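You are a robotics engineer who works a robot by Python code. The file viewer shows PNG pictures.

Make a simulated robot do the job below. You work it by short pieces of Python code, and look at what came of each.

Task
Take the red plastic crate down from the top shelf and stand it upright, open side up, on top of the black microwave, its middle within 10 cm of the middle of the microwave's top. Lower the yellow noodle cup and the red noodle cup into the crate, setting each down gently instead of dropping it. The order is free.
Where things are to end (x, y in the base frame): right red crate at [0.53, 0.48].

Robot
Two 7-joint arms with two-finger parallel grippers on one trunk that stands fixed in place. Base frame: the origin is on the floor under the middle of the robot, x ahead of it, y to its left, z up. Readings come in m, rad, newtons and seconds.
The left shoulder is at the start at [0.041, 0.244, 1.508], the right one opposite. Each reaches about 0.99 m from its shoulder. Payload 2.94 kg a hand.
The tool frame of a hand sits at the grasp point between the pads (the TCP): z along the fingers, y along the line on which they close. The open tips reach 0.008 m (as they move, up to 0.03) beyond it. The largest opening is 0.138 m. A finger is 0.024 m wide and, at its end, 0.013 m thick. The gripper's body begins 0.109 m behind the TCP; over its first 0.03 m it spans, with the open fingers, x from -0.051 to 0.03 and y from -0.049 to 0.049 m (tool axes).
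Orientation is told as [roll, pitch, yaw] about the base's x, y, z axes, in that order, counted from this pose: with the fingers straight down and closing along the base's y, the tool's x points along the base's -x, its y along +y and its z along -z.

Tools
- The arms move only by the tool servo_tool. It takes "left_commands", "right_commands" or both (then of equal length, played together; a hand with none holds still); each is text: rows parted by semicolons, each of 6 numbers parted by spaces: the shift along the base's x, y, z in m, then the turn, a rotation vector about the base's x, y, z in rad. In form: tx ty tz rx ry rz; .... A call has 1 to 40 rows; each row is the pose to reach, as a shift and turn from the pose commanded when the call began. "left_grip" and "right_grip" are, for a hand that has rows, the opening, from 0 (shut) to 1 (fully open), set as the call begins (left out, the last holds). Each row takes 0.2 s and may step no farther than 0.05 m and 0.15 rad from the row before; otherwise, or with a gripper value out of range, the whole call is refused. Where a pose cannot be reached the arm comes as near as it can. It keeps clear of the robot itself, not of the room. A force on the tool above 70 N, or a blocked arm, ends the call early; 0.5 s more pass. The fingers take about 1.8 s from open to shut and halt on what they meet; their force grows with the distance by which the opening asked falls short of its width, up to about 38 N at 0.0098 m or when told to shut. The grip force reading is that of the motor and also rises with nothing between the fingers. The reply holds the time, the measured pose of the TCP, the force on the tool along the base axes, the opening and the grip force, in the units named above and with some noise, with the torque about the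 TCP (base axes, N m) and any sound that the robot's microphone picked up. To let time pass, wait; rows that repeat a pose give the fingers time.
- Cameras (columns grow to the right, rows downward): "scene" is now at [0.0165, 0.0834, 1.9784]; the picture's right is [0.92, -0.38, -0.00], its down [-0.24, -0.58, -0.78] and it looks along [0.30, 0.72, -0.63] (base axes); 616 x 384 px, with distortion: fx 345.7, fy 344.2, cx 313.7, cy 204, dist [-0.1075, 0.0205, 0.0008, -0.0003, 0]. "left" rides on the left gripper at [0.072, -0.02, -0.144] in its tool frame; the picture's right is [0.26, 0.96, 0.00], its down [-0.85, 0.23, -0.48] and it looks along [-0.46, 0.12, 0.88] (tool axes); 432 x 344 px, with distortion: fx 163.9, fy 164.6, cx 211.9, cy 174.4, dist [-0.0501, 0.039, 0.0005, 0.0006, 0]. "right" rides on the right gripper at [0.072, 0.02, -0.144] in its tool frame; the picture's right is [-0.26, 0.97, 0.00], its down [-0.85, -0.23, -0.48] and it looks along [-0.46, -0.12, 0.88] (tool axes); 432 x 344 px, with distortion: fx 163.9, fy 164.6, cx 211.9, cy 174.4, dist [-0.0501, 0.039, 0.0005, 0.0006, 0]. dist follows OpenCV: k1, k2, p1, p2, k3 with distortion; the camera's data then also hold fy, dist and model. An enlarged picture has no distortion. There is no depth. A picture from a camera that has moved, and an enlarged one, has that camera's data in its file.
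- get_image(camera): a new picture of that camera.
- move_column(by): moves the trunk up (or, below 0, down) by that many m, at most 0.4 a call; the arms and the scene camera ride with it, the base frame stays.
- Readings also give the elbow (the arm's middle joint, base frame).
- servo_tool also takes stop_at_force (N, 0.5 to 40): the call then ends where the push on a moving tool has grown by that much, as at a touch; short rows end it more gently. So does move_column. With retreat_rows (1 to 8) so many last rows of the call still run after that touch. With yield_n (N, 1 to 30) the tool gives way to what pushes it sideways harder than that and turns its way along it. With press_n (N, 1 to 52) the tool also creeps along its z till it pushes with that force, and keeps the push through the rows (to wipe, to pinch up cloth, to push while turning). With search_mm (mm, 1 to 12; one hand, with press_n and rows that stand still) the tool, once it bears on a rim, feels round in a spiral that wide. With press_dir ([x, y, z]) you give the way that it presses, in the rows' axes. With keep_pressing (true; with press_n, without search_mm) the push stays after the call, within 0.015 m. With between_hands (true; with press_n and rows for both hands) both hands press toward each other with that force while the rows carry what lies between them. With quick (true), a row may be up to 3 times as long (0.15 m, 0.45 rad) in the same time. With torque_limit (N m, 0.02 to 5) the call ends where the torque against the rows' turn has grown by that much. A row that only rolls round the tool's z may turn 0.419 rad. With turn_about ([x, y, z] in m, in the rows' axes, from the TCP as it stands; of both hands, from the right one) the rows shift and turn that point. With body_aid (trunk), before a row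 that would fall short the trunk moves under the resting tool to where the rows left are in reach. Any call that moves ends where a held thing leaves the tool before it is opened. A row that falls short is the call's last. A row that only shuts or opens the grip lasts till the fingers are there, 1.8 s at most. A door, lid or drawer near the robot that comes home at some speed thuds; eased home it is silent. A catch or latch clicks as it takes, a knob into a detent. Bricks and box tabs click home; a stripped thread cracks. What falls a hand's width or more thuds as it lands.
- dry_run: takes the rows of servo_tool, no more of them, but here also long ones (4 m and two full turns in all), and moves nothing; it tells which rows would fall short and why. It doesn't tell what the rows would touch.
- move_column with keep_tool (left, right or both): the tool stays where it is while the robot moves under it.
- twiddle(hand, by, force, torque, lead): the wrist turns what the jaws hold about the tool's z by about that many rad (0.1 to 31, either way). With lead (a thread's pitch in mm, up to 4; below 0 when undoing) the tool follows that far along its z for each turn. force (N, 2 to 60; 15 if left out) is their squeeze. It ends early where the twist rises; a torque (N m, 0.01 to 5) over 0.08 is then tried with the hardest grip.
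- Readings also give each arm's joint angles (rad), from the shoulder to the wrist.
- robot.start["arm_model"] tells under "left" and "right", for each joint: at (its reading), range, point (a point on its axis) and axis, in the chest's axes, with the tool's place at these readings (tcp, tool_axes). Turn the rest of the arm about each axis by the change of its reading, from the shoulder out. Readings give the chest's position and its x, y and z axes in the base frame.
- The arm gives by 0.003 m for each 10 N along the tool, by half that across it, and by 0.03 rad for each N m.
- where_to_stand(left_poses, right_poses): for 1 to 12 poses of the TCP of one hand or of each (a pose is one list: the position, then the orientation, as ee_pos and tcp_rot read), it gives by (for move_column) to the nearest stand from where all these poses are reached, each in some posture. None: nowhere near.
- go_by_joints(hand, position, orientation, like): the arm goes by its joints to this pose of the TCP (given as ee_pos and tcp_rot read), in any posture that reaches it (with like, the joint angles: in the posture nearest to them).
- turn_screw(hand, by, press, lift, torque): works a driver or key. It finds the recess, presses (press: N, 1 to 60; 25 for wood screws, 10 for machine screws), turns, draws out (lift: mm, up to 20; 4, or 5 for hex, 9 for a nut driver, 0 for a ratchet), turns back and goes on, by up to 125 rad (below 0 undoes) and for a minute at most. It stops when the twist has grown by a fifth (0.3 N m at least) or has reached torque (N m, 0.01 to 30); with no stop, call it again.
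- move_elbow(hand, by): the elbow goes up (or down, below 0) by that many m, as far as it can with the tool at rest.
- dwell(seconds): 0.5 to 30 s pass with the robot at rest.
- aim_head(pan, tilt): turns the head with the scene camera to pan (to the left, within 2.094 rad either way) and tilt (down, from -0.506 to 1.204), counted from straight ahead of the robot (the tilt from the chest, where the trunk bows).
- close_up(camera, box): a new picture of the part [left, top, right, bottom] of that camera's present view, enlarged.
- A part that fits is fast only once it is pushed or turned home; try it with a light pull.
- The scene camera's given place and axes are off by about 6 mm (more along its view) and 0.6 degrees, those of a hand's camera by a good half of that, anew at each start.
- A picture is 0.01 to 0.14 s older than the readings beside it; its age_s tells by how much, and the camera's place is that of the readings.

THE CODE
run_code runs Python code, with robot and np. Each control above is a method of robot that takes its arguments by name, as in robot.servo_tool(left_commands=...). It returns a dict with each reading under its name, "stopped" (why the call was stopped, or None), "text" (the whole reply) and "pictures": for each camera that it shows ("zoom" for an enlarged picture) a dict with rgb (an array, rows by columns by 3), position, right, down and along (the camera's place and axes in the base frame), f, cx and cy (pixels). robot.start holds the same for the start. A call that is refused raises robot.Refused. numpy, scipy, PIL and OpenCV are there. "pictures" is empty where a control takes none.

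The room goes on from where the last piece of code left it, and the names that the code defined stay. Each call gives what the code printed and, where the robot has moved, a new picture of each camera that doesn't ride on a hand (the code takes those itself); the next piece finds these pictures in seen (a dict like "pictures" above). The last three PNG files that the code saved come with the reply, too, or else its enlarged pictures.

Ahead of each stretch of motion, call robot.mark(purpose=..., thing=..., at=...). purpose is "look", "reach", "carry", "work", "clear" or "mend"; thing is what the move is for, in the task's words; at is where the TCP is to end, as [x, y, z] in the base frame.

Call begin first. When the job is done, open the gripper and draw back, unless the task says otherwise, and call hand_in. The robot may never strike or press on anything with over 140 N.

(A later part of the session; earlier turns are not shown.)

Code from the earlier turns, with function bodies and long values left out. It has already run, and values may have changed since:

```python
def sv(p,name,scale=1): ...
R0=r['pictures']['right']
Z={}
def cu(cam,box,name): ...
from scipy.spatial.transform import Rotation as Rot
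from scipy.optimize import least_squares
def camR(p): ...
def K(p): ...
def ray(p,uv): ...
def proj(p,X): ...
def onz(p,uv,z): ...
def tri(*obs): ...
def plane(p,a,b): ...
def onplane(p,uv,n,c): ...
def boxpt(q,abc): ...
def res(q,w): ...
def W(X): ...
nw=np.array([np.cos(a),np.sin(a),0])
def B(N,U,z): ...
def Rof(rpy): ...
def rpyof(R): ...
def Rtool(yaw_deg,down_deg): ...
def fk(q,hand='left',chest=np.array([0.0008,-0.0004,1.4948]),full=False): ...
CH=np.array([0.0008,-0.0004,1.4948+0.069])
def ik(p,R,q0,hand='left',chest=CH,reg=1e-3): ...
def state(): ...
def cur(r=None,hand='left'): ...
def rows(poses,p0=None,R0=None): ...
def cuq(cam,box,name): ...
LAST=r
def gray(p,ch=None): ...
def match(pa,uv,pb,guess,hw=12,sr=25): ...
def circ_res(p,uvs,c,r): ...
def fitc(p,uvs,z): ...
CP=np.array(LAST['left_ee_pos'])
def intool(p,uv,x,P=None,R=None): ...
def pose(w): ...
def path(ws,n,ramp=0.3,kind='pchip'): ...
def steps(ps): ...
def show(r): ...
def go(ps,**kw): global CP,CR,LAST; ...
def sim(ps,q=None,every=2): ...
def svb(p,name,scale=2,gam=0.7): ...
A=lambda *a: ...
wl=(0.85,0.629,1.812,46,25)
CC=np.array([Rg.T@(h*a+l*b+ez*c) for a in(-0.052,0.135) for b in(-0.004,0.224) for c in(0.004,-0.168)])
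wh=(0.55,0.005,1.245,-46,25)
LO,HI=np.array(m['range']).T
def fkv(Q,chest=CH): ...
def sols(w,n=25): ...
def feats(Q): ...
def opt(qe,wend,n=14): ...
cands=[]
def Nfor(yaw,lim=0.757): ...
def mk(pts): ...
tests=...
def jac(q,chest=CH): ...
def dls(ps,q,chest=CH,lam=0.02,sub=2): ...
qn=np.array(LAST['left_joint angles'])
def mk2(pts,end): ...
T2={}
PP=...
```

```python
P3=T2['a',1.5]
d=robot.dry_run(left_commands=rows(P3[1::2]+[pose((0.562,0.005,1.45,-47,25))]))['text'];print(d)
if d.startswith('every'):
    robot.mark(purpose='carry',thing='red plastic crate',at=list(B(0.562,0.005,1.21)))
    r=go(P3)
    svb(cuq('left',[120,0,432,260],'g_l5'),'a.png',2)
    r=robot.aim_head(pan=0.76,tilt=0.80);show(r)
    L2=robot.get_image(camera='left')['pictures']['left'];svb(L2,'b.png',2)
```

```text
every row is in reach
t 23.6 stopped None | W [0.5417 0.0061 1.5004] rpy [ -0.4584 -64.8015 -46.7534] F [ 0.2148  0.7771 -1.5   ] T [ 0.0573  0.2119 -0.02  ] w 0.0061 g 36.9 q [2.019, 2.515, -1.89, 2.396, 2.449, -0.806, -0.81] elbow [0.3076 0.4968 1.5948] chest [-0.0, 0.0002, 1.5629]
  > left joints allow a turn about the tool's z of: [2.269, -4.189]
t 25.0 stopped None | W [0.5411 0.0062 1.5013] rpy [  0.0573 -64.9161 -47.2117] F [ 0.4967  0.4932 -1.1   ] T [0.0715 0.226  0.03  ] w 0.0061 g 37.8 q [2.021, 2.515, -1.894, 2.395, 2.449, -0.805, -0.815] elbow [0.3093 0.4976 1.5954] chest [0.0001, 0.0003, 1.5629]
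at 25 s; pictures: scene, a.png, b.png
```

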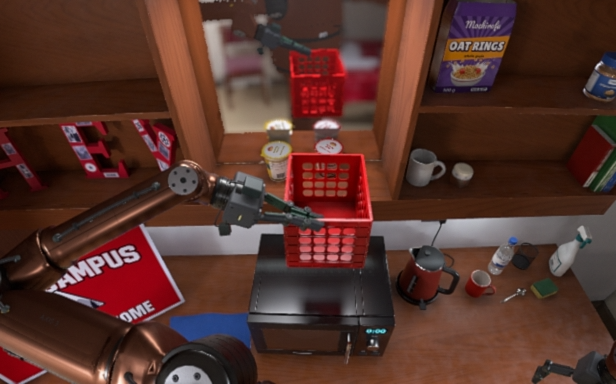

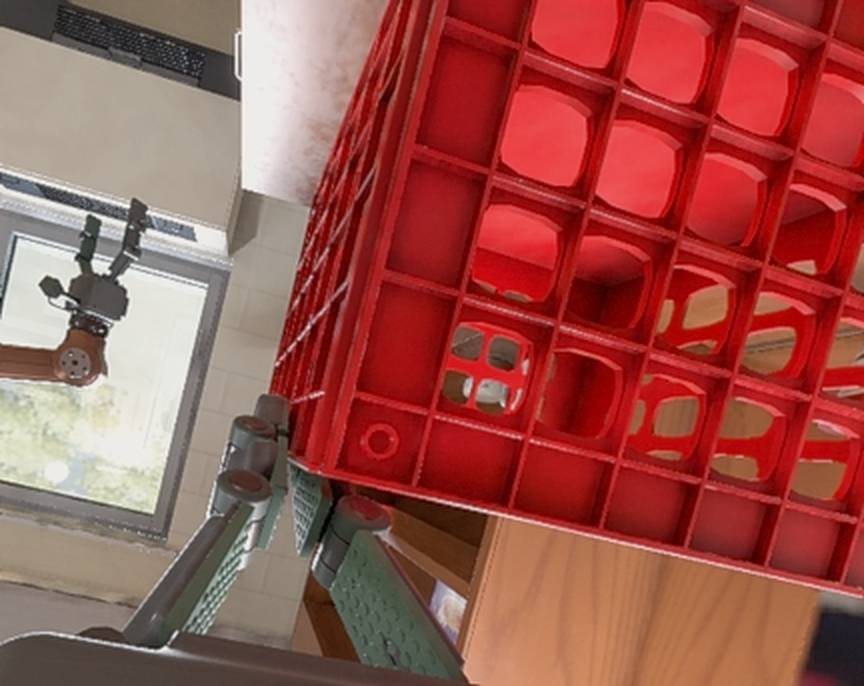

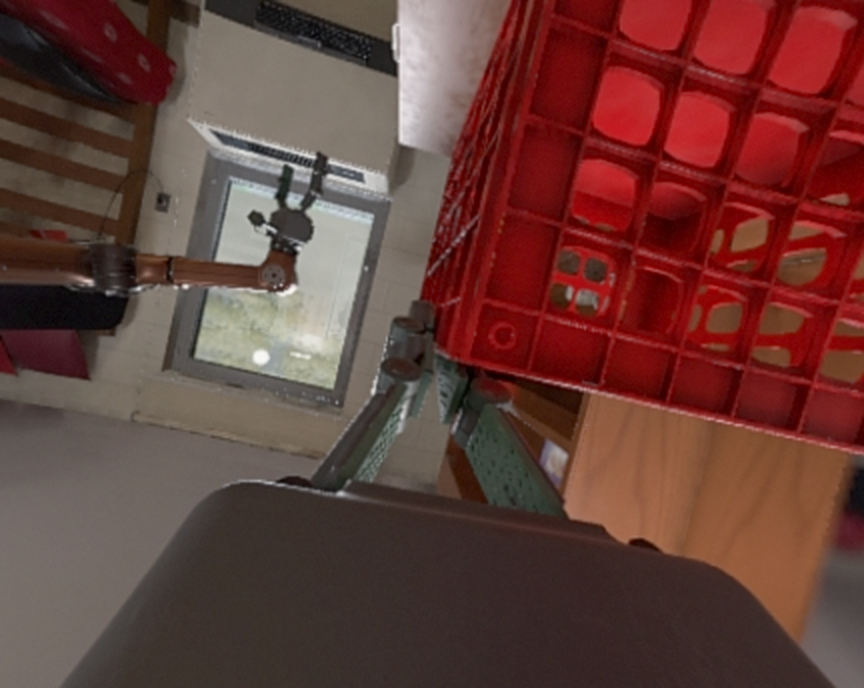

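```python
svb(cuq('scene',[225,130,415,335],'h_s1'),'a.png',2)
r=robot.move_column(by=-0.26,stop_at_force=None) if False else robot.move_column(by=-0.26)
LAST=r;show(r);print(r['chest axes'],r['right_ee_pos'])
svb(cuq('scene',[215,130,425,300],'h_s2'),'b.png',2)
svb(cuq('scene',[240,55,360,125],'cups2'),'c.png',2,0.9)
```

```text
t 29.0 stopped None | W [0.5419 0.0052 1.24  ] rpy [  0.     -64.9734 -47.269 ] F [-0.4947  0.0724 -2.5   ] T [0.0644 0.219  0.01  ] w 0.0061 g 37.5 q [1.819, 2.503, -1.731, 2.389, 2.632, -0.756, -0.967] elbow [0.3038 0.4925 1.378 ] chest [0.0097, 0.0001, 1.303]
[[0.9996, 0.0, -0.0268], [0.0, 1.0, -0.0002], [0.0268, 0.0002, 0.9996]] [0.5753, -0.2479, 0.9347]
at 29 s; pictures: scene, a.png, b.png, c.png
```

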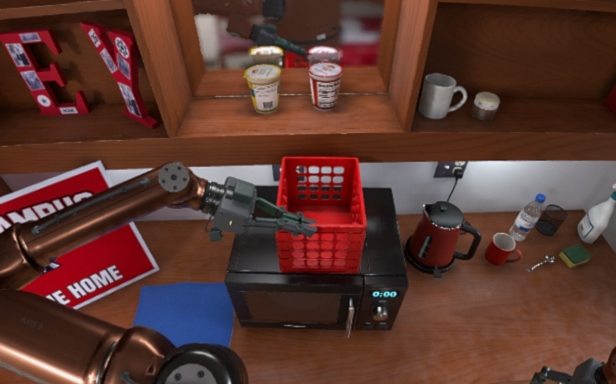

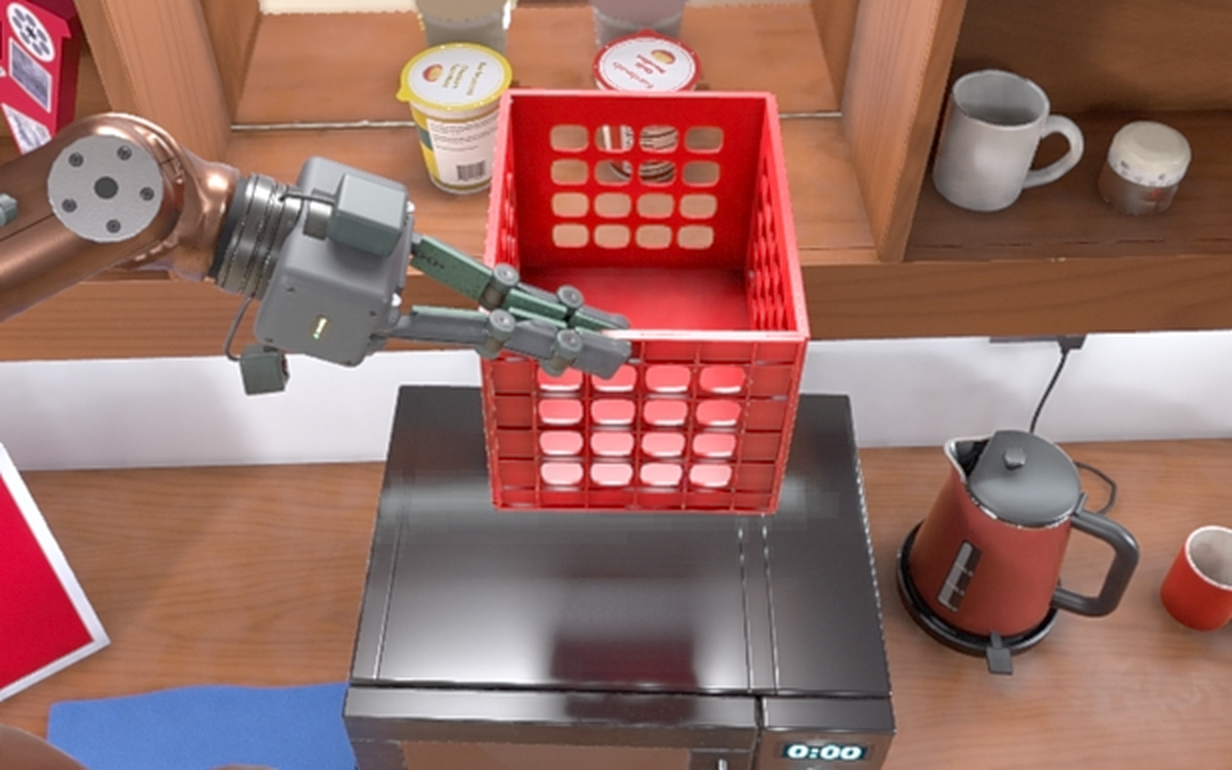

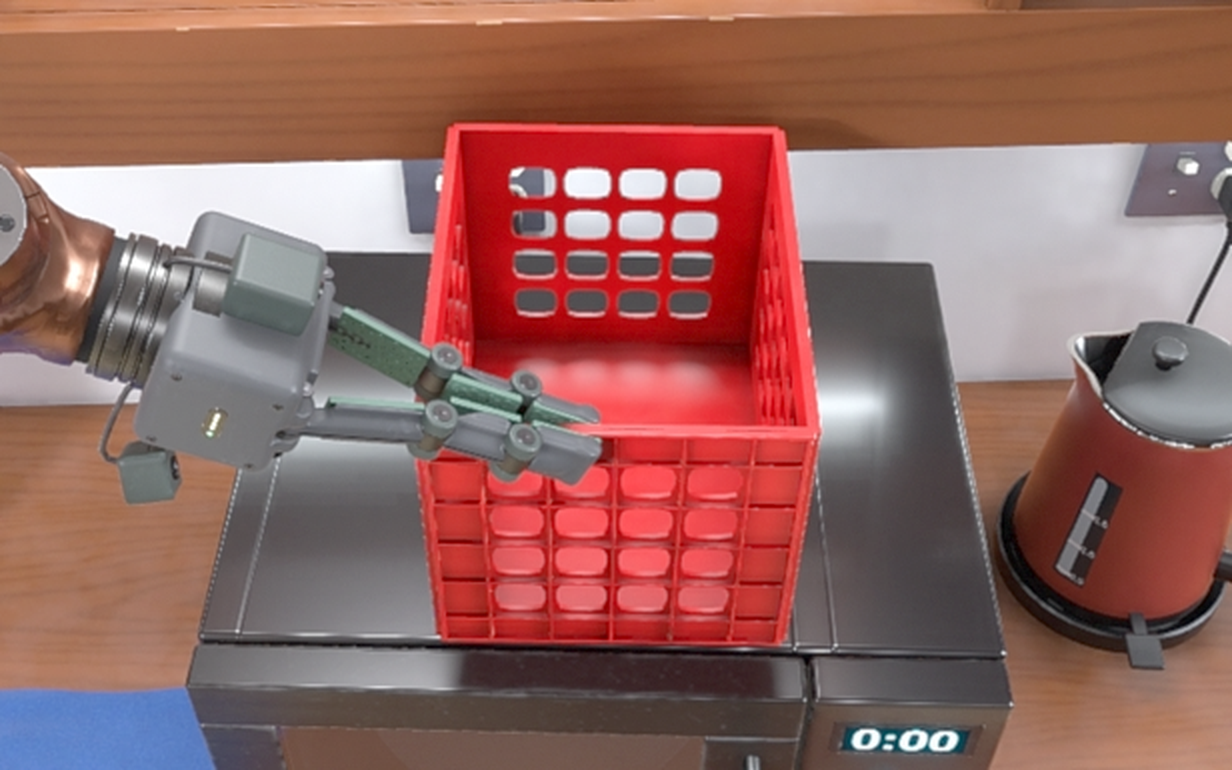

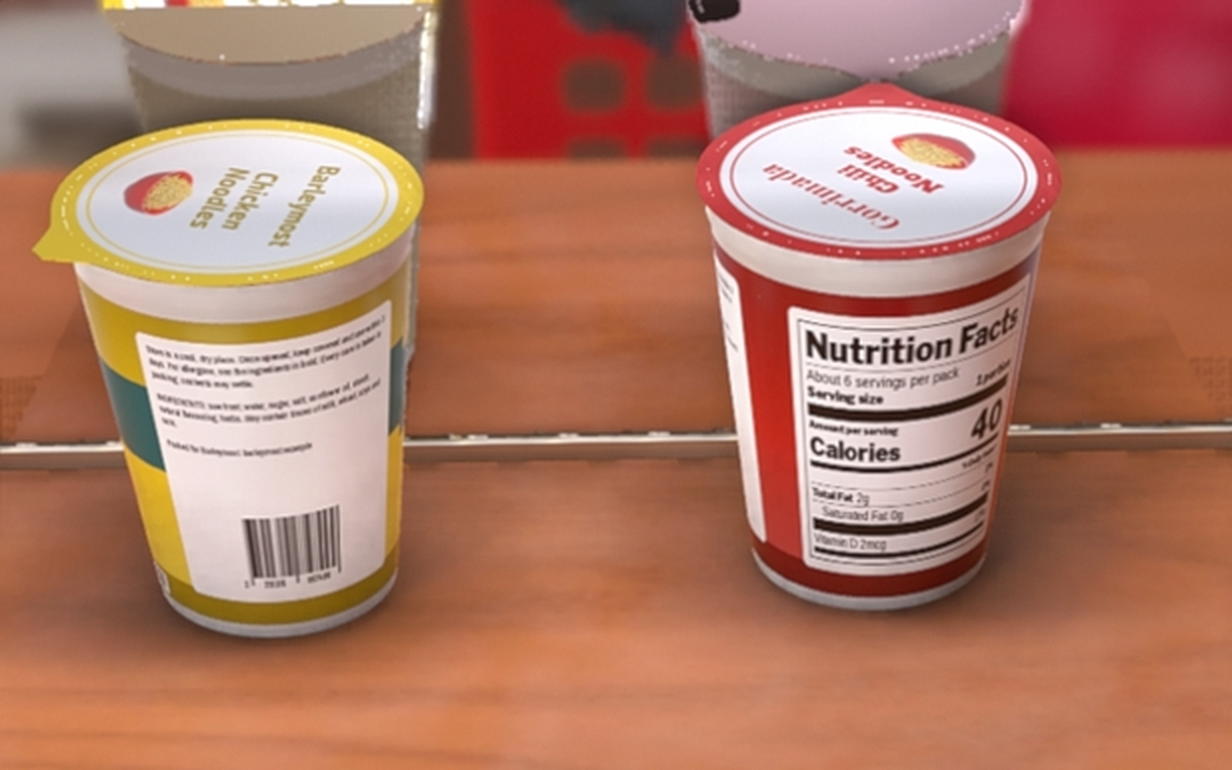

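```python
CP=CP+np.array([0,0,-0.26])
h2=lambda uv:A(*uv)/2-.25
for k,a,b in [('mw back R',(849,396),(932,264)),('mw seam R',(891,696),(1005,657)),('mw seam L',(349,681),(201,638)),('mw front R',(895,731),(1012,707)),('mw front L',(343,715),(187,686))]:
    X,e=tri((Z['h_s1'],h2(a)),(Z['h_s2'],h2(b)));print(k,W(X),e)
print('mw back L',W(onz(Z['h_s1'],h2((399,386)),X[2])))
X,e=tri((Z['h_s1'],h2((903,261))),(Z['h_s2'],h2((1020,9))));print('post foot',W(X),e)
for k,uv in [('rim back L',(450,124)),('rim back R',(784,128)),('rim front R',(820,436)),('rim front R in',(806,427)),('rim back R in',(773,133)),('rim back L in',(461,130))]: print(k,W(onz(Z['h_s2'],h2(uv),1.244)))
for k,uv in [('bot front L',(441,640)),('bot front R',(783,645))]: print(k,W(onplane(Z['h_s2'],h2(uv),Rtool(-47,0)[:,1],Rtool(-47,0)[:,1]@A(*LAST['left_ee_pos'])-0.004)))
for k,a,b,c in [('y logo',(434,73),(159,193),('scupy',(273,115))),('r logo',(663,56),(934,151),('scup',(362,126)))]:
    X,e=tri((Z['h_s1'],h2(a)),(Z['cups2'],h2(b)));print(k,W(X),e)
    X,e=tri((Z[c[0]],c[1]),(Z['cups2'],h2(b)));print(k,W(X),e)
yr=[h2(u) for u in[(51,207),(70,172),(130,138),(200,122),(280,119),(350,130),(405,158),(424,192),(405,232),(350,263),(280,281),(200,284),(130,273)]]
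rr=[h2(u) for u in[(696,180),(712,143),(760,114),(815,100),(960,105),(1020,127),(1052,155),(1061,183),(1040,218),(990,244),(930,257),(870,258),(800,250),(740,229),(708,205)]]
yb=[h2(u) for u in[(170,603),(200,624),(240,635),(280,638),(330,630),(370,612),(393,585)]]
rb=[h2(u) for u in[(757,565),(780,588),(820,605),(870,611),(920,605),(960,589),(982,565)]]
for z in (1.385,1.39,1.395):
    for nm,u in (('y',yr),('r',rr)):
        x,e=fitc(Z['cups2'],u,z);print(nm,W([x[0],x[1],z]),x[2].round(4),round(e,4))
for z in (1.28,1.285,1.29):
    for nm,u in (('yb',yb),('rb',rb)):
        x,e=fitc(Z['cups2'],u,z);print(nm,W([x[0],x[1],z]),x[2].round(4),round(e,4))
```

```text
mw back R [ 0.8687 -0.2701  1.0374] [0.0004, 0.0004]
mw seam R [ 0.5539 -0.2537  1.0276] [0.0002, 0.0002]
mw seam L [0.5834 0.205  1.0223] [0.0001, 0.0001]
mw front R [ 0.5282 -0.254   1.0171] [0.0003, 0.0003]
mw front L [0.5532 0.2079 1.021 ] [0.001, 0.001]
mw back L [0.9084 0.1876 1.021 ]
post foot [ 0.8129 -0.2694  1.2864] [0.0007, 0.0007]
rim back L [0.7723 0.0538 1.244 ]
rim back R [ 0.7633 -0.1332  1.244 ]
rim front R [ 0.5374 -0.1227  1.244 ]
rim front R in [ 0.543 -0.117  1.244]
rim back R in [ 0.759  -0.1265  1.244 ]
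rim back L in [0.7667 0.0474 1.244 ]
bot front L [0.5401 0.0613 1.0803]
bot front R [ 0.5331 -0.1205  1.0781]
y logo [0.9418 0.1212 1.3926] [0.001, 0.001]
y logo [0.9555 0.1251 1.386 ] [0.0009, 0.0009]
r logo [ 0.9612 -0.0743  1.3921] [0.0002, 0.0002]
r logo [ 0.9729 -0.0737  1.3866] [0.0014, 0.0014]
y [0.9546 0.1041 1.385 ] 0.0478 0.0006
r [ 0.9637 -0.0602  1.385 ] 0.0476 0.0007
y [0.9435 0.1027 1.39  ] 0.0471 0.0006
r [ 0.9525 -0.0595  1.39  ] 0.047 0.0007
y [0.9325 0.1013 1.395 ] 0.0465 0.0006
r [ 0.9413 -0.0588  1.395 ] 0.0464 0.0007
yb [0.9505 0.1033 1.28  ] 0.0319 0.0004
rb [ 0.9599 -0.0599  1.28  ] 0.0322 0.0001
yb [0.9418 0.1022 1.285 ] 0.0315 0.0004
rb [ 0.9511 -0.0593  1.285 ] 0.0319 0.0001
yb [0.9331 0.1011 1.29  ] 0.0312 0.0004
rb [ 0.9423 -0.0588  1.29  ] 0.0316 0.0001
at 29 s; pictures: none, as the robot has not moved
```

```python
h3=lambda uv:A(*uv)/3-1/3
OB={
'seam1':[('lmw1',(232,162)),('mw1',(323,338)),('h_s1',h2((751,691))),('h_s2',h2((796,650)))],
'seam2':[('lmw1',(203,178)),('mw1',(364,357)),('h_s1',h2((776,692))),('h_s2',h2((835,651)))],
'seam3':[('h_s1',h2((379,680))),('h_s2',h2((238,632)))],
'mwBR':[('lmw2',(163,277)),('fing',h2((520,308))),('h_s1',h2((849,396))),('h_s2',h2((932,264)))],
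'40':[('lcup',(288,234)),('scup',(356,288)),('cups2',h2((987,422)))],
's':[('lcup',(371,186)),('scup',(290,295)),('cups2',h2((895,454)))],
'2g':[('lcup',(359,140)),('scup',(265,310)),('cups2',h2((863,499)))],
'ylogo':[('h_s1',h2((434,73))),('cups2',h2((159,193))),('scupy',(273,115)),('A_cups',(98,207)),('B_cups',(87,277))],
'rlogo':[('h_s1',h2((663,56))),('cups2',h2((934,151))),('scup',(362,126)),('A_cups',(499,332))],
'ringTR':[('pre_l2',h3((236,732))),('pre_s',h2((758,295))),('g_l',h2((365,441))),('g_s',h2((684,312))),('crate1',(336,145)),('crate0',(327,147))],
'ringTL':[('pre_l2',h3((945,933))),('pre_s',h2((383,212))),('crate1',(128,109)),('crate0',(146,128))],
'ringBR':[('pre_l2',h3((390,114))),('pre_s',h2((765,653))),('crate1',(341,349)),('crate0',(360,316))],
'ringBL':[('pre_l2',h3((1098,376))),('pre_s',h2((400,539))),('crate1',(138,293)),('crate0',(195,290))],
'j1':[('pre_f',h3((290,289))),('pre_sf',h2((680,578)))],
'j2':[('pre_f',h3((190,461))),('pre_sf',h2((455,501)))],
}
def isleft(p): return p['rgb'].shape[1]==432
def corr(p,c=None):
    c=CAL if c is None else c;d=c[6:12] if isleft(p) else c[:6]
    R=camR(p);q=dict(p);q['position']=np.array(p['position'])+R@d[:3];R2=R@Rot.from_rotvec(d[3:]).as_matrix();q['right'],q['down'],q['along']=R2.T;return q
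names=list(OB);X0=np.array([tri(*[(Z[n],uv) for n,uv in OB[k]])[0] for k in names])
Ppre,Rpre=B(0.7201,0.6316,1.8504),Rof(np.radians([0,-64.6296,45.9512]))
Pf,Rf=A(0.5777,0.2488,1.3778),Rof([-0.001,0.002,0.001])
Ph,Rh=A(*LAST['left_ee_pos']),Rof(LAST['left_tcp_rot'])
def fba(x):
    c=x[:12];X=x[12:].reshape(-1,3);r=list(c/np.array([.004,.004,.008,.007,.007,.007,.0025,.0025,.004,.004,.004,.004]))
    cache={}
    def C(n):
        if n not in cache: cache[n]=corr(Z[n],c)
        return cache[n]
    for k,P in zip(names,X):
        for n,uv in OB[k]:
            o,d=ray(C(n),uv);v=P-o;L=v@d;r+=list((v-d*L)/(0.0007+(0.003 if isleft(Z[n]) else 0.001)*L))
    a=intool(C('pre_f'),h3((440,224)),.011,Ppre,Rpre);b=intool(C('pre_f'),h3((838,329)),.011,Ppre,Rpre);r+=[(a[1]+b[1])/2/0.001,(a[2]+b[2]-0.058)/2/0.003]
    a=intool(C('fing'),h2((279,174)),.011,Pf,Rf);b=intool(C('fing'),h2((628,264)),.011,Pf,Rf);r+=[(a[1]+b[1])/2/0.002,(a[2]+b[2]-0.016)/2/0.003]
    for k in ('j1','j2'): r.append(((Rpre.T@(X[names.index(k)]-Ppre))[0]-0.0137)/0.001)
    a=intool(C('h_s2'),h2((445,356)),-.0137,Ph,Rh);b=intool(C('h_s2'),h2((440,414)),-.0137,Ph,Rh);r.append((a[1]+b[1])/2/0.0015)
    return np.array(r)
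s=least_squares(fba,np.r_[np.zeros(12),X0.ravel()],loss='soft_l1',max_nfev=25);CAL=s.x[:12];print(CAL,s.cost,np.abs(s.fun).max(),s.fun[-7:])
for k,P in zip(names,s.x[12:].reshape(-1,3)): print(k,W(P))
```

```text
[-0.0005  0.0008 -0.0097 -0.0022  0.0024  0.0058 -0.0035  0.0006 -0.0068  0.0011 -0.0023 -0.0005] 8.348331876375221 1.698335108900289 [-0.1945 -1.1224  1.2796  1.3155 -0.391  -0.4125 -0.5492]
seam1 [ 0.5499 -0.1353  1.0369]
seam2 [ 0.5485 -0.1568  1.0366]
seam3 [0.5585 0.1754 1.0594]
mwBR [ 0.8564 -0.2714  1.0433]
40 [ 0.9114 -0.0906  1.3432]
s [ 0.8997 -0.0657  1.3407]
2g [ 0.8998 -0.058   1.3291]
ylogo [0.9351 0.1184 1.3967]
rlogo [ 0.9512 -0.0772  1.3968]
ringTR [0.8014 0.6397 1.7783]
ringTL [0.7974 0.8337 1.7794]
ringBR [0.8032 0.6408 1.6298]
ringBL [0.8003 0.8367 1.6306]
j1 [0.7041 0.5899 1.8435]
j2 [0.6688 0.5883 1.8603]
at 29 s; pictures: none, as the robot has not moved
```

```python
w1=tuple(W(CP))+(-47,25);print(w1)
P4=path([w1,(0.556,0.005,1.232,-47.3,25),(0.562,0.005,1.218,-47.5,25)],7,ramp=0.15)+[pose((0.562,0.005,1.218-0.0015*i,-47.5,25)) for i in range(1,24)]
d=robot.dry_run(left_commands=rows(P4))['text'];print(d)
if d.startswith('every'):
    r=go(P4,stop_at_force=3.0)
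    svb(cuq('scene',[215,130,425,300],'h_s3'),'b.png',2)
    svb(cuq('left',[120,0,432,260],'g_l6'),'a.png',2)
```

```text
(np.float64(0.542), np.float64(0.004999999999999977), np.float64(1.24), -47, 25)
every row is in reach
t 32.6 stopped stopped in row 15 (left hand): the force on the tool changed by as much as was asked; the commanded pose now lies on the row's line, as far along as the tool got | W [0.5613 0.0053 1.2098] rpy [  0.4584 -65.3745 -48.0712] F [-0.2124 -0.07   -1.7   ] T [-0.0069  0.0495 -0.02  ] w 0.0061 g 37.4 q [1.85, 2.449, -1.868, 2.32, 2.641, -0.733, -1.087] elbow [0.3224 0.4847 1.374 ] chest [0.0097, 0.0002, 1.303]
  > left joints allow a turn about the tool's z of: [2.094, -4.189]
  > stopped in row 15 (left hand): the force on the tool changed by as much as was asked; the commanded pose now lies on the row's line, as far along as the tool got
at 33 s; pictures: scene, b.png, a.png
```

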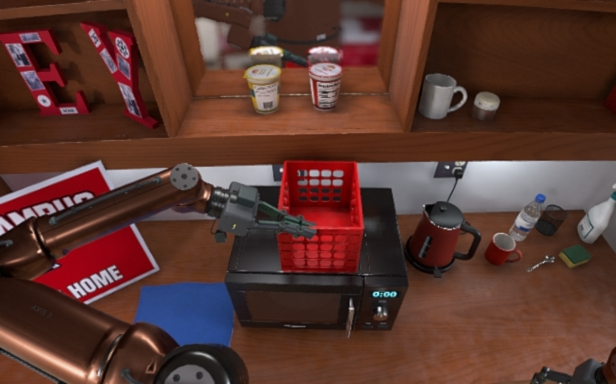

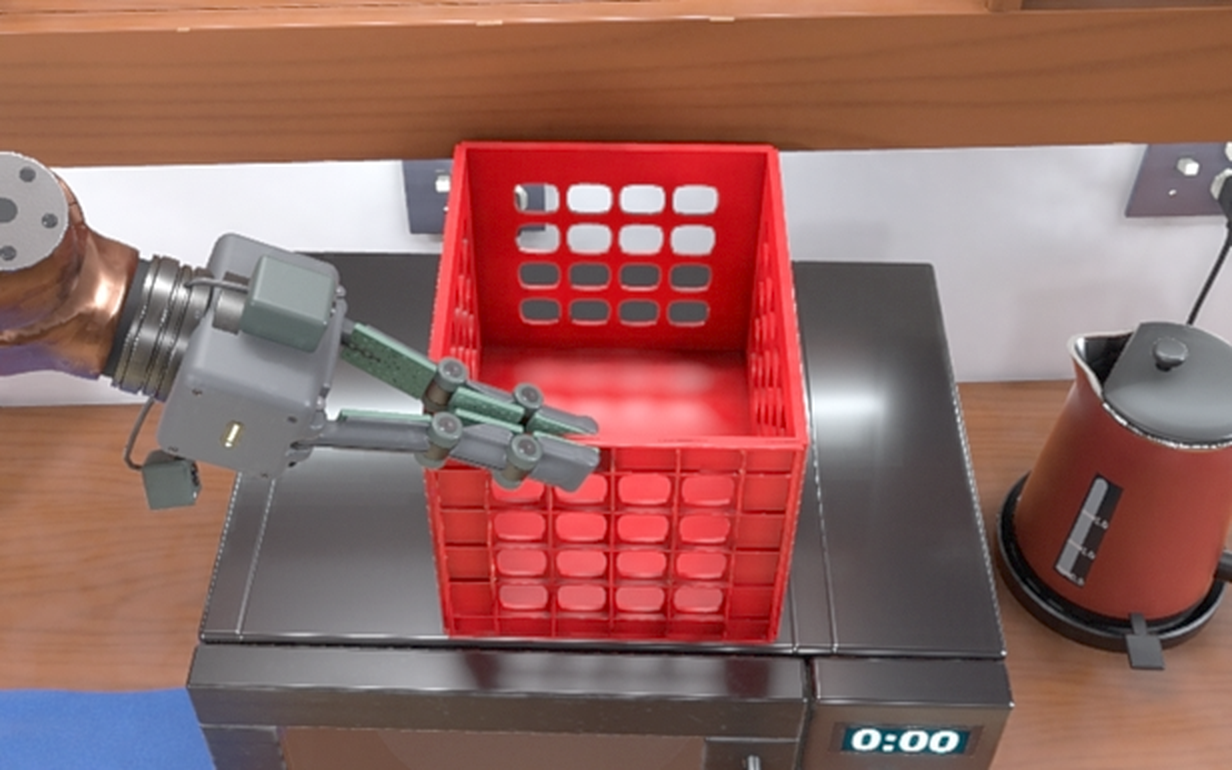

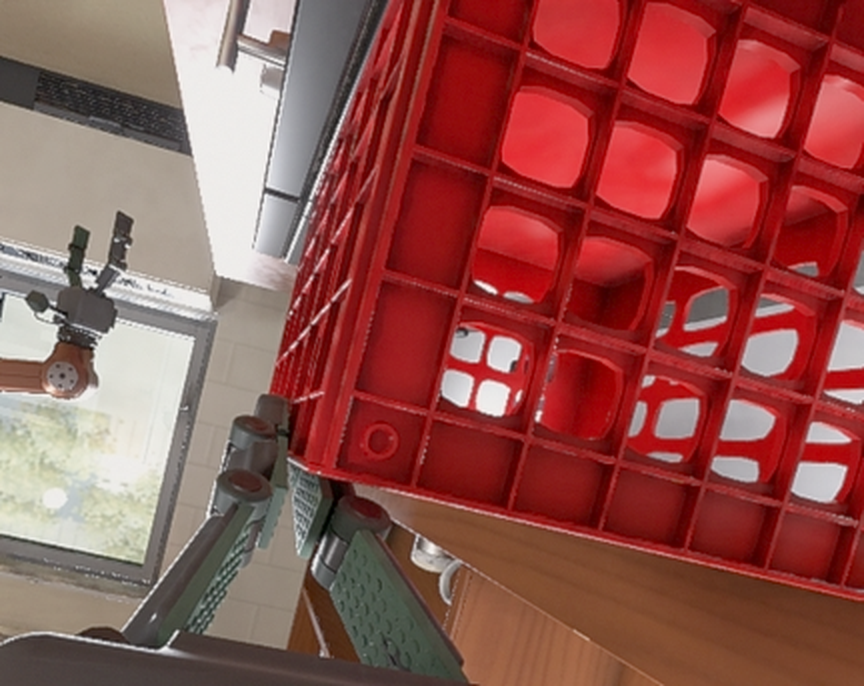

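```python
robot.mark(purpose='clear',thing='red plastic crate',at=list(B(0.562,0.005,1.47)))
CP,CR=pose((0.562,0.005,1.21,-47.5,25))
r=go([pose((0.562,0.005,1.209,-47.5,25))]*3,left_grip=0.25)
svb(cuq('scene',[215,130,425,300],'h_s4'),'b.png',2)
svb(cuq('left',[120,0,432,260],'g_l7'),'a.png',2)
qs,e=ik(*pose((0.562,0.005,1.47,-47.5,25)),A(2.021, 2.515, -1.894, 2.395, 2.449, -0.805, -0.815));print(qs,e)
PP=path([(0.562,0.005,1.47,-47.5,25),(0.74,0.03,1.51,-5,52),(0.905,0.10,1.48,43,72)],20)+path([(0.905,0.10,1.48,43,72),(0.94,0.10,1.38,43,72)],4)+path([(0.94,0.10,1.38,43,72),(0.9,0.09,1.41,43,72),(0.725,-0.04,1.40,43,72),(0.725,-0.04,1.14,43,72)],12)+[pose((0.62,-0.04,1.14,43,72))]
print(dls(PP,qs).round(2))
```

```text
t 33.7 stopped None | W [0.5614 0.0056 1.208 ] rpy [  0.4584 -65.3745 -48.0712] F [ 0.9185 -0.2153  0.6   ] T [-0.0283  0.0001 -0.03  ] w 0.0349 g 0.1 q [1.848, 2.449, -1.871, 2.321, 2.639, -0.73, -1.091] elbow [0.3224 0.4847 1.374 ] chest [0.0097, 0.0001, 1.3031]
  > left joints allow a turn about the tool's z of: [2.094, -4.189]
[ 2.0517  2.4736 -2.0236  2.3241  2.4529 -0.7811 -0.9257] 1.5810577652881074e-06
[[ 2.04  2.47 -2.01  2.33  2.44 -0.77 -0.91  0.  ]
 [ 2.01  2.45 -1.97  2.33  2.41 -0.75 -0.84  0.  ]
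 [ 1.96  2.42 -1.91  2.34  2.34 -0.72 -0.74  0.  ]
 [ 1.89  2.39 -1.84  2.34  2.25 -0.69 -0.59  0.  ]
 [ 1.82  2.35 -1.75  2.34  2.13 -0.68 -0.41  0.  ]
 [ 1.75  2.31 -1.68  2.32  2.01 -0.69 -0.22  0.  ]
 [ 1.7   2.26 -1.62  2.3   1.89 -0.73 -0.04  0.  ]
 [ 1.67  2.21 -1.58  2.26  1.8  -0.78  0.11  0.  ]
 [ 1.65  2.16 -1.55  2.21  1.73 -0.85  0.25  0.  ]
 [ 1.64  2.1  -1.53  2.16  1.68 -0.93  0.36  0.  ]
 [ 1.63  2.04 -1.52  2.09  1.64 -1.    0.46  0.  ]
 [ 1.62  1.99 -1.51  2.02  1.62 -1.08  0.54  0.  ]
 [ 1.62  1.93 -1.51  1.93  1.61 -1.14  0.61  0.  ]
 [ 1.62  1.87 -1.52  1.84  1.6  -1.21  0.67  0.  ]
 [ 1.61  1.81 -1.52  1.74  1.6  -1.26  0.72  0.  ]
 [ 1.61  1.76 -1.53  1.63  1.61 -1.3   0.76  0.  ]
 [ 1.6   1.71 -1.54  1.53  1.62 -1.34  0.79  0.  ]
 [ 1.6   1.67 -1.55  1.46  1.63 -1.36  0.81  0.  ]
 [ 1.59  1.65 -1.55  1.4   1.64 -1.37  0.82  0.  ]
 [ 1.59  1.64 -1.56  1.38  1.64 -1.37  0.82  0.  ]
 [ 1.56  1.63 -1.57  1.37  1.64 -1.33  0.82  0.  ]
 [ 1.51  1.6  -1.59  1.33  1.65 -1.26  0.81  0.  ]
 [ 1.46  1.56 -1.6   1.29  1.66 -1.2   0.79  0.  ]
 [ 1.43  1.54 -1.61  1.26  1.66 -1.16  0.78  0.  ]
 [ 1.45  1.57 -1.61  1.31  1.65 -1.18  0.81  0.  ]
 [ 1.49  1.63 -1.6   1.45  1.62 -1.22  0.89  0.  ]
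 [ 1.51  1.69 -1.6   1.66  1.57 -1.24  1.05  0.  ]
 [ 1.54  1.7  -1.59  1.87  1.52 -1.28  1.26  0.  ]
 [ 1.56  1.67 -1.58  2.01  1.48 -1.32  1.44  0.  ]
 [ 1.57  1.64 -1.58  2.07  1.47 -1.34  1.52  0.  ]
 [ 1.54  1.63 -1.6   2.07  1.44 -1.3   1.54  0.  ]
 [ 1.47  1.61 -1.64  2.08  1.36 -1.22  1.59  0.  ]
 [ 1.37  1.56 -1.69  2.06  1.24 -1.12  1.66  0.  ]
 [ 1.27  1.48 -1.74  2.    1.11 -1.01  1.74  0.  ]
 [ 1.19  1.41 -1.77  1.94  1.03 -0.95  1.8   0.  ]
 [ 1.16  1.39 -1.78  1.91  1.   -0.92  1.81  0.  ]
 [ 1.12  1.41 -1.79  2.2   0.8  -1.06  2.09  0.  ]]
at 34 s; pictures: scene, b.png, a.png
```

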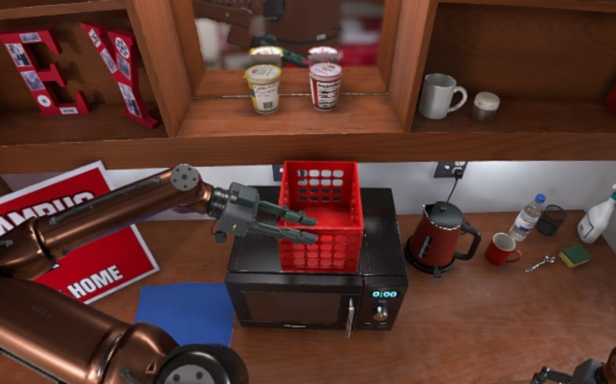

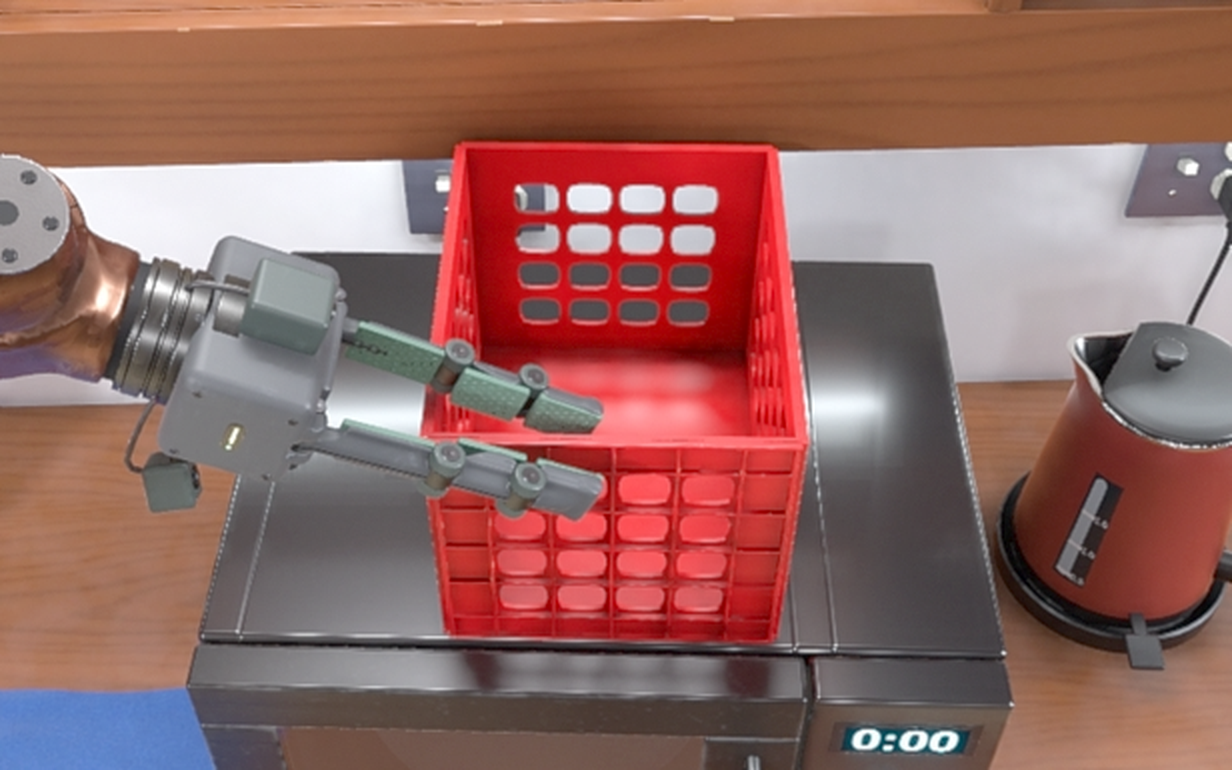

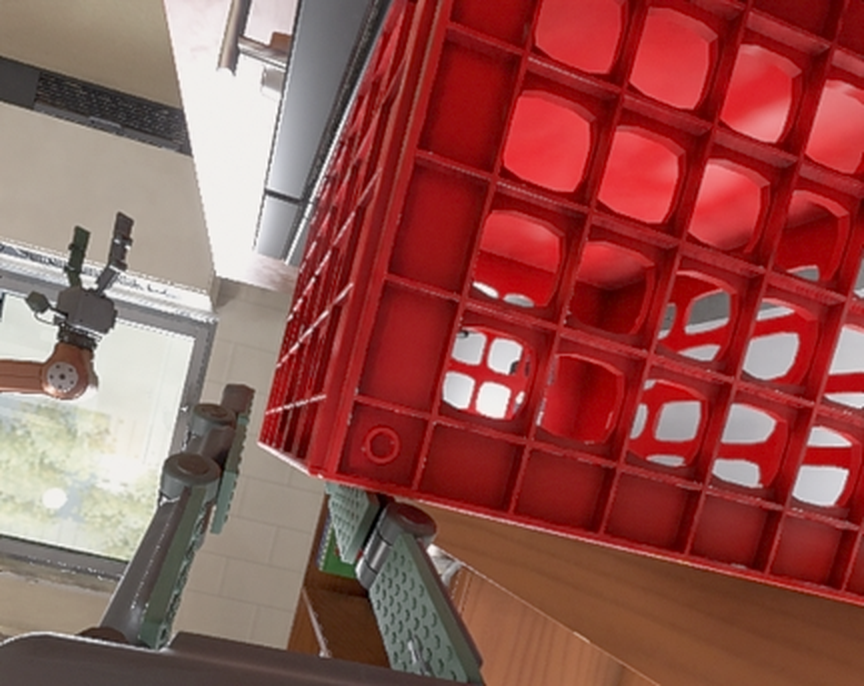

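```python
robot.mark(purpose='clear',thing='red plastic crate',at=list(B(0.562,0.005,1.449)))
r=robot.move_column(by=0.24);LAST=r;show(r)
CP=CP+np.array([0,0,0.24]);CH=np.array(r['chest position'])
svb(cuq('scene',[225,130,415,335],'c_s1'),'a.png',2)
wpy=(0.908,0.101,1.475,43,73)
P5=path([tuple(W(CP))+(-47.5,25),(0.74,0.035,1.50,-3,52),wpy],20,kind='cubic');print(steps(P5))
d=robot.dry_run(left_commands=rows(P5+[pose((0.94,0.101,1.378,43,73))]))['text'];print(d)
if d.startswith('every') and not r['stopped'] and np.linalg.norm(A(*r['left_ee_pos'])-CP)<0.006:
    robot.mark(purpose='reach',thing='yellow noodle cup',at=list(B(0.94,0.101,1.378)))
    go(P5,left_grip=0.92)
    svb(cuq('left',[70,40,350,260],'y_l1'),'b.png',3,0.85)
    svb(cuq('scene',[235,90,365,190],'y_s1'),'c.png',2,0.85)
```

```text
t 37.5 stopped None | W [0.5613 0.0061 1.4492] rpy [  0.4584 -65.3745 -48.0712] F [0.9215 0.6332 0.7   ] T [-0.0141  0.     -0.03  ] w 0.0349 g 0.0 q [1.772, 2.395, -1.843, 2.299, 2.691, -0.702, -1.131] elbow [0.3269 0.4907 1.6263] chest [0.0006, -0.0003, 1.5428]
(np.float64(0.02371263978217157), 0.1145266029385493)
every row is in reach
t 41.9 stopped None | W [0.9074 0.1013 1.474 ] rpy [  0.     -16.9023  42.7999] F [-0.4962 -0.3518 -0.3   ] T [-0.0212  0.0071 -0.02  ] w 0.127 g 0.0 q [1.208, 1.571, -0.965, 1.314, 1.494, -1.578, 0.782] elbow [0.5405 0.2924 1.6287] chest [0.0004, -0.0006, 1.5441]
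  > left joints allow a turn about the tool's z of: [3.665, -2.094]
at 42 s; pictures: scene, a.png, b.png, c.png
```

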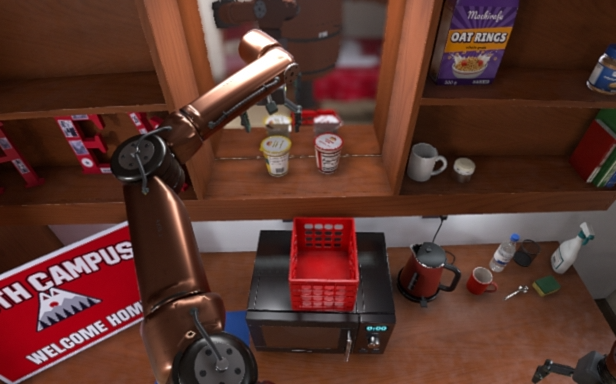

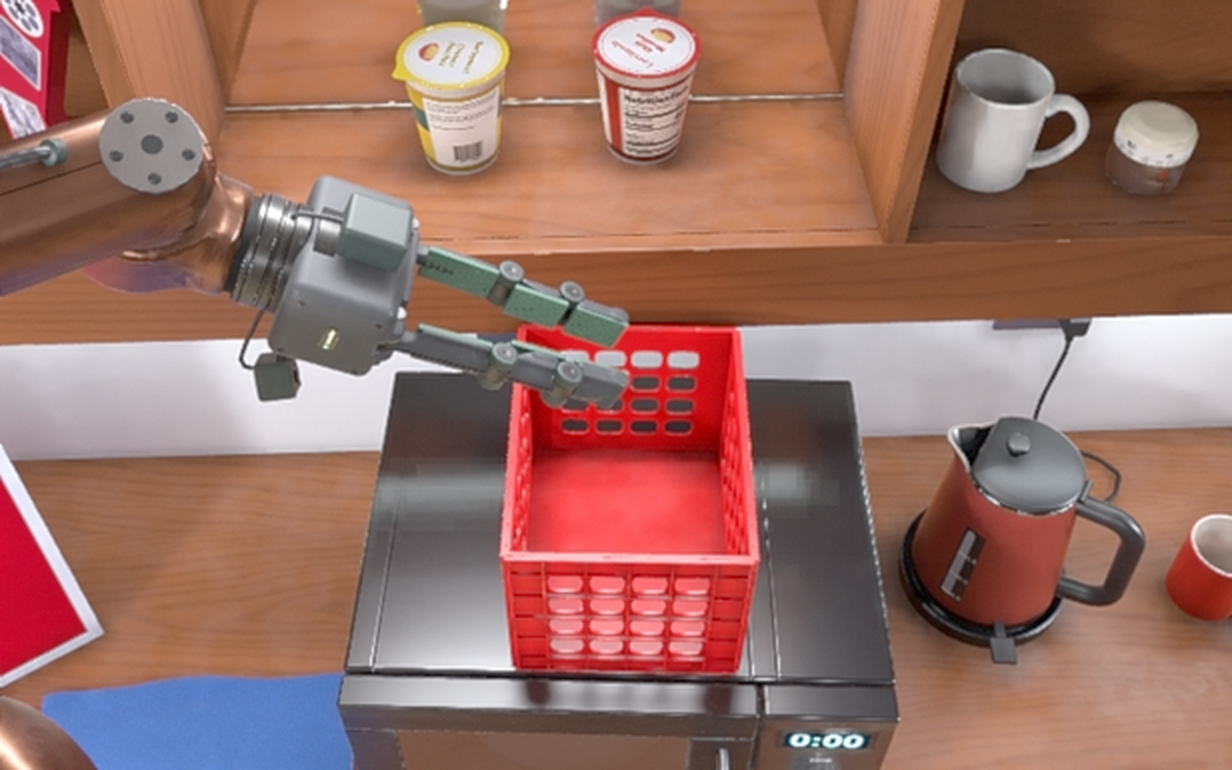

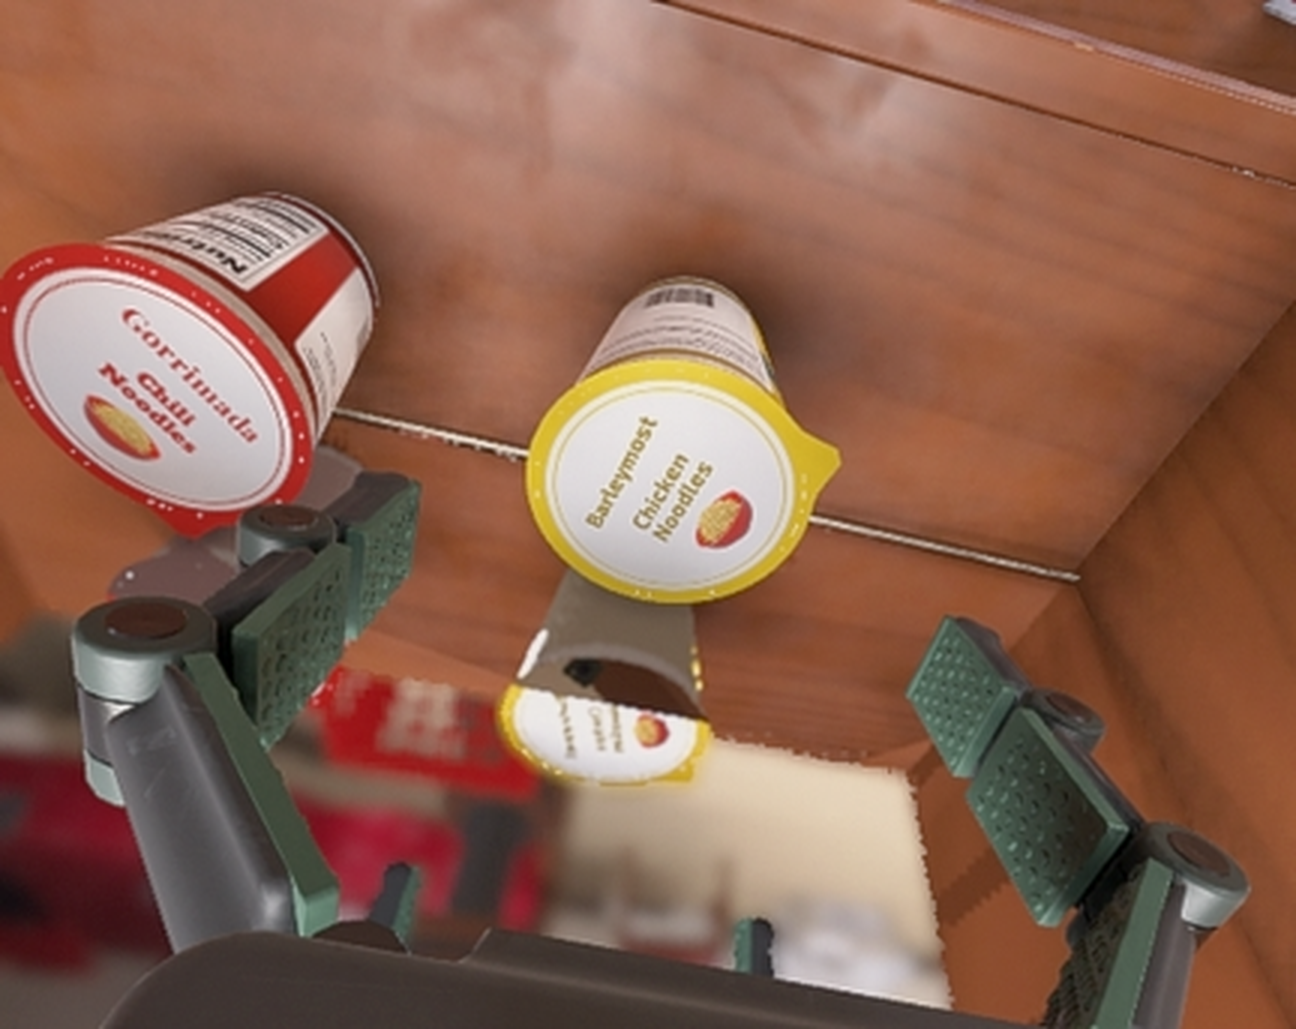

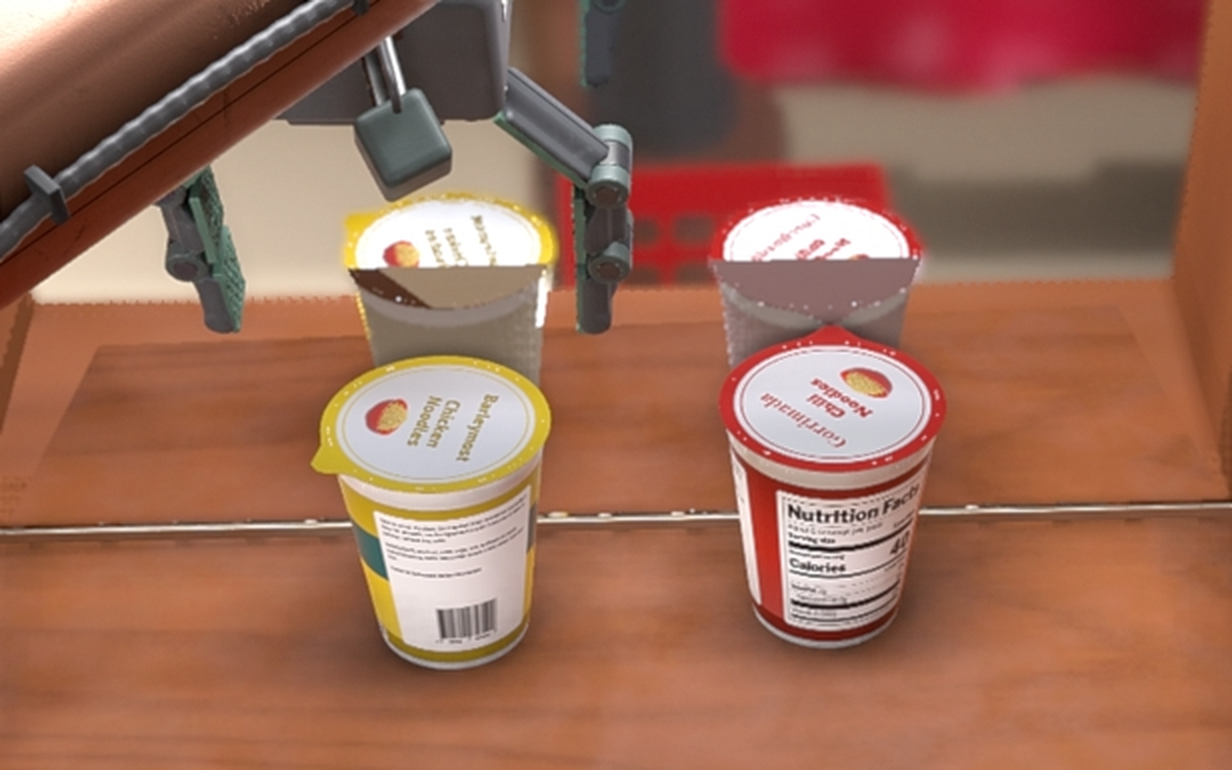

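```python
C=lambda n:corr(Z[n])
MP,MR=np.array(LAST['left_ee_pos']),Rof(LAST['left_tcp_rot'])
for k,a,b in [('ylogo',(724,520),(387,417)),('ytab',(839,456),(312,467)),('rlogo',(122,428),(866,383)),('j1R',(285,517),(607,269)),('j2R',(145,620),(606,193)),('j1L',(1068,708),(183,270))]:
    X,e=tri((C('y_l1'),h3(a)),(C('y_s1'),h2(b)));print(k,W(X),MR.T@(X-MP),e)
yl=[h3(u) for u in[(527,480),(537,428),(575,385),(625,362),(680,359),(735,373),(780,408),(812,515),(787,560),(740,592),(680,604),(620,596),(570,568),(538,525)]]
rl=[h3(u) for u in[(20,256),(70,243),(130,252),(200,283),(260,330),(300,390),(313,445),(303,488),(5,375),(45,435),(100,480)]]
for z in (1.386,1.39,1.394):
    for nm,p,u in (('y',C('y_l1'),yl),('r',C('y_l1'),rl),('ys',C('cups2'),yr),('rs',C('cups2'),rr)):
        x,e=fitc(p,u,z);print(nm,W([x[0],x[1],z]),x[2].round(4),round(e,4))
sv(cuq('scene',[280,210,370,315],'c_s2'),'a.png',2)
```

```text
ylogo [0.9328 0.118  1.398 ] [-0.0016  0.0178  0.0799] [0.0006, 0.0006]
ytab [0.902  0.1457 1.3966] [0.0294 0.0442 0.072 ] [0.0011, 0.0011]
rlogo [ 0.9497 -0.0767  1.3971] [-0.0253 -0.1761  0.0881] [0.0004, 0.0004]
j1R [0.8806 0.0266 1.4984] [ 0.0155 -0.0757 -0.0302] [0.0004, 0.0004]
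j2R [0.8705 0.0257 1.5349] [ 0.0145 -0.077  -0.0681] [0.001, 0.001]
j1L [0.8928 0.1817 1.4934] [ 0.0115  0.0797 -0.0238] [0.0009, 0.0009]
y [0.9376 0.0992 1.386 ] 0.0491 0.0007
r [ 0.9447 -0.0692  1.386 ] 0.0491 0.0012
ys [0.9553 0.1017 1.386 ] 0.0481 0.0006
rs [ 0.9626 -0.0642  1.386 ] 0.0479 0.0007
y [0.9348 0.0988 1.39  ] 0.0482 0.0007
r [ 0.9418 -0.0664  1.39  ] 0.0481 0.0012
ys [0.9464 0.1006 1.39  ] 0.0476 0.0006
rs [ 0.9537 -0.0636  1.39  ] 0.0474 0.0007
y [0.932  0.0985 1.394 ] 0.0473 0.0007
r [ 0.9388 -0.0635  1.394 ] 0.0472 0.0012
ys [0.9376 0.0996 1.394 ] 0.0471 0.0006
rs [ 0.9448 -0.063   1.394 ] 0.0469 0.0007
at 42 s; pictures: a.png
```

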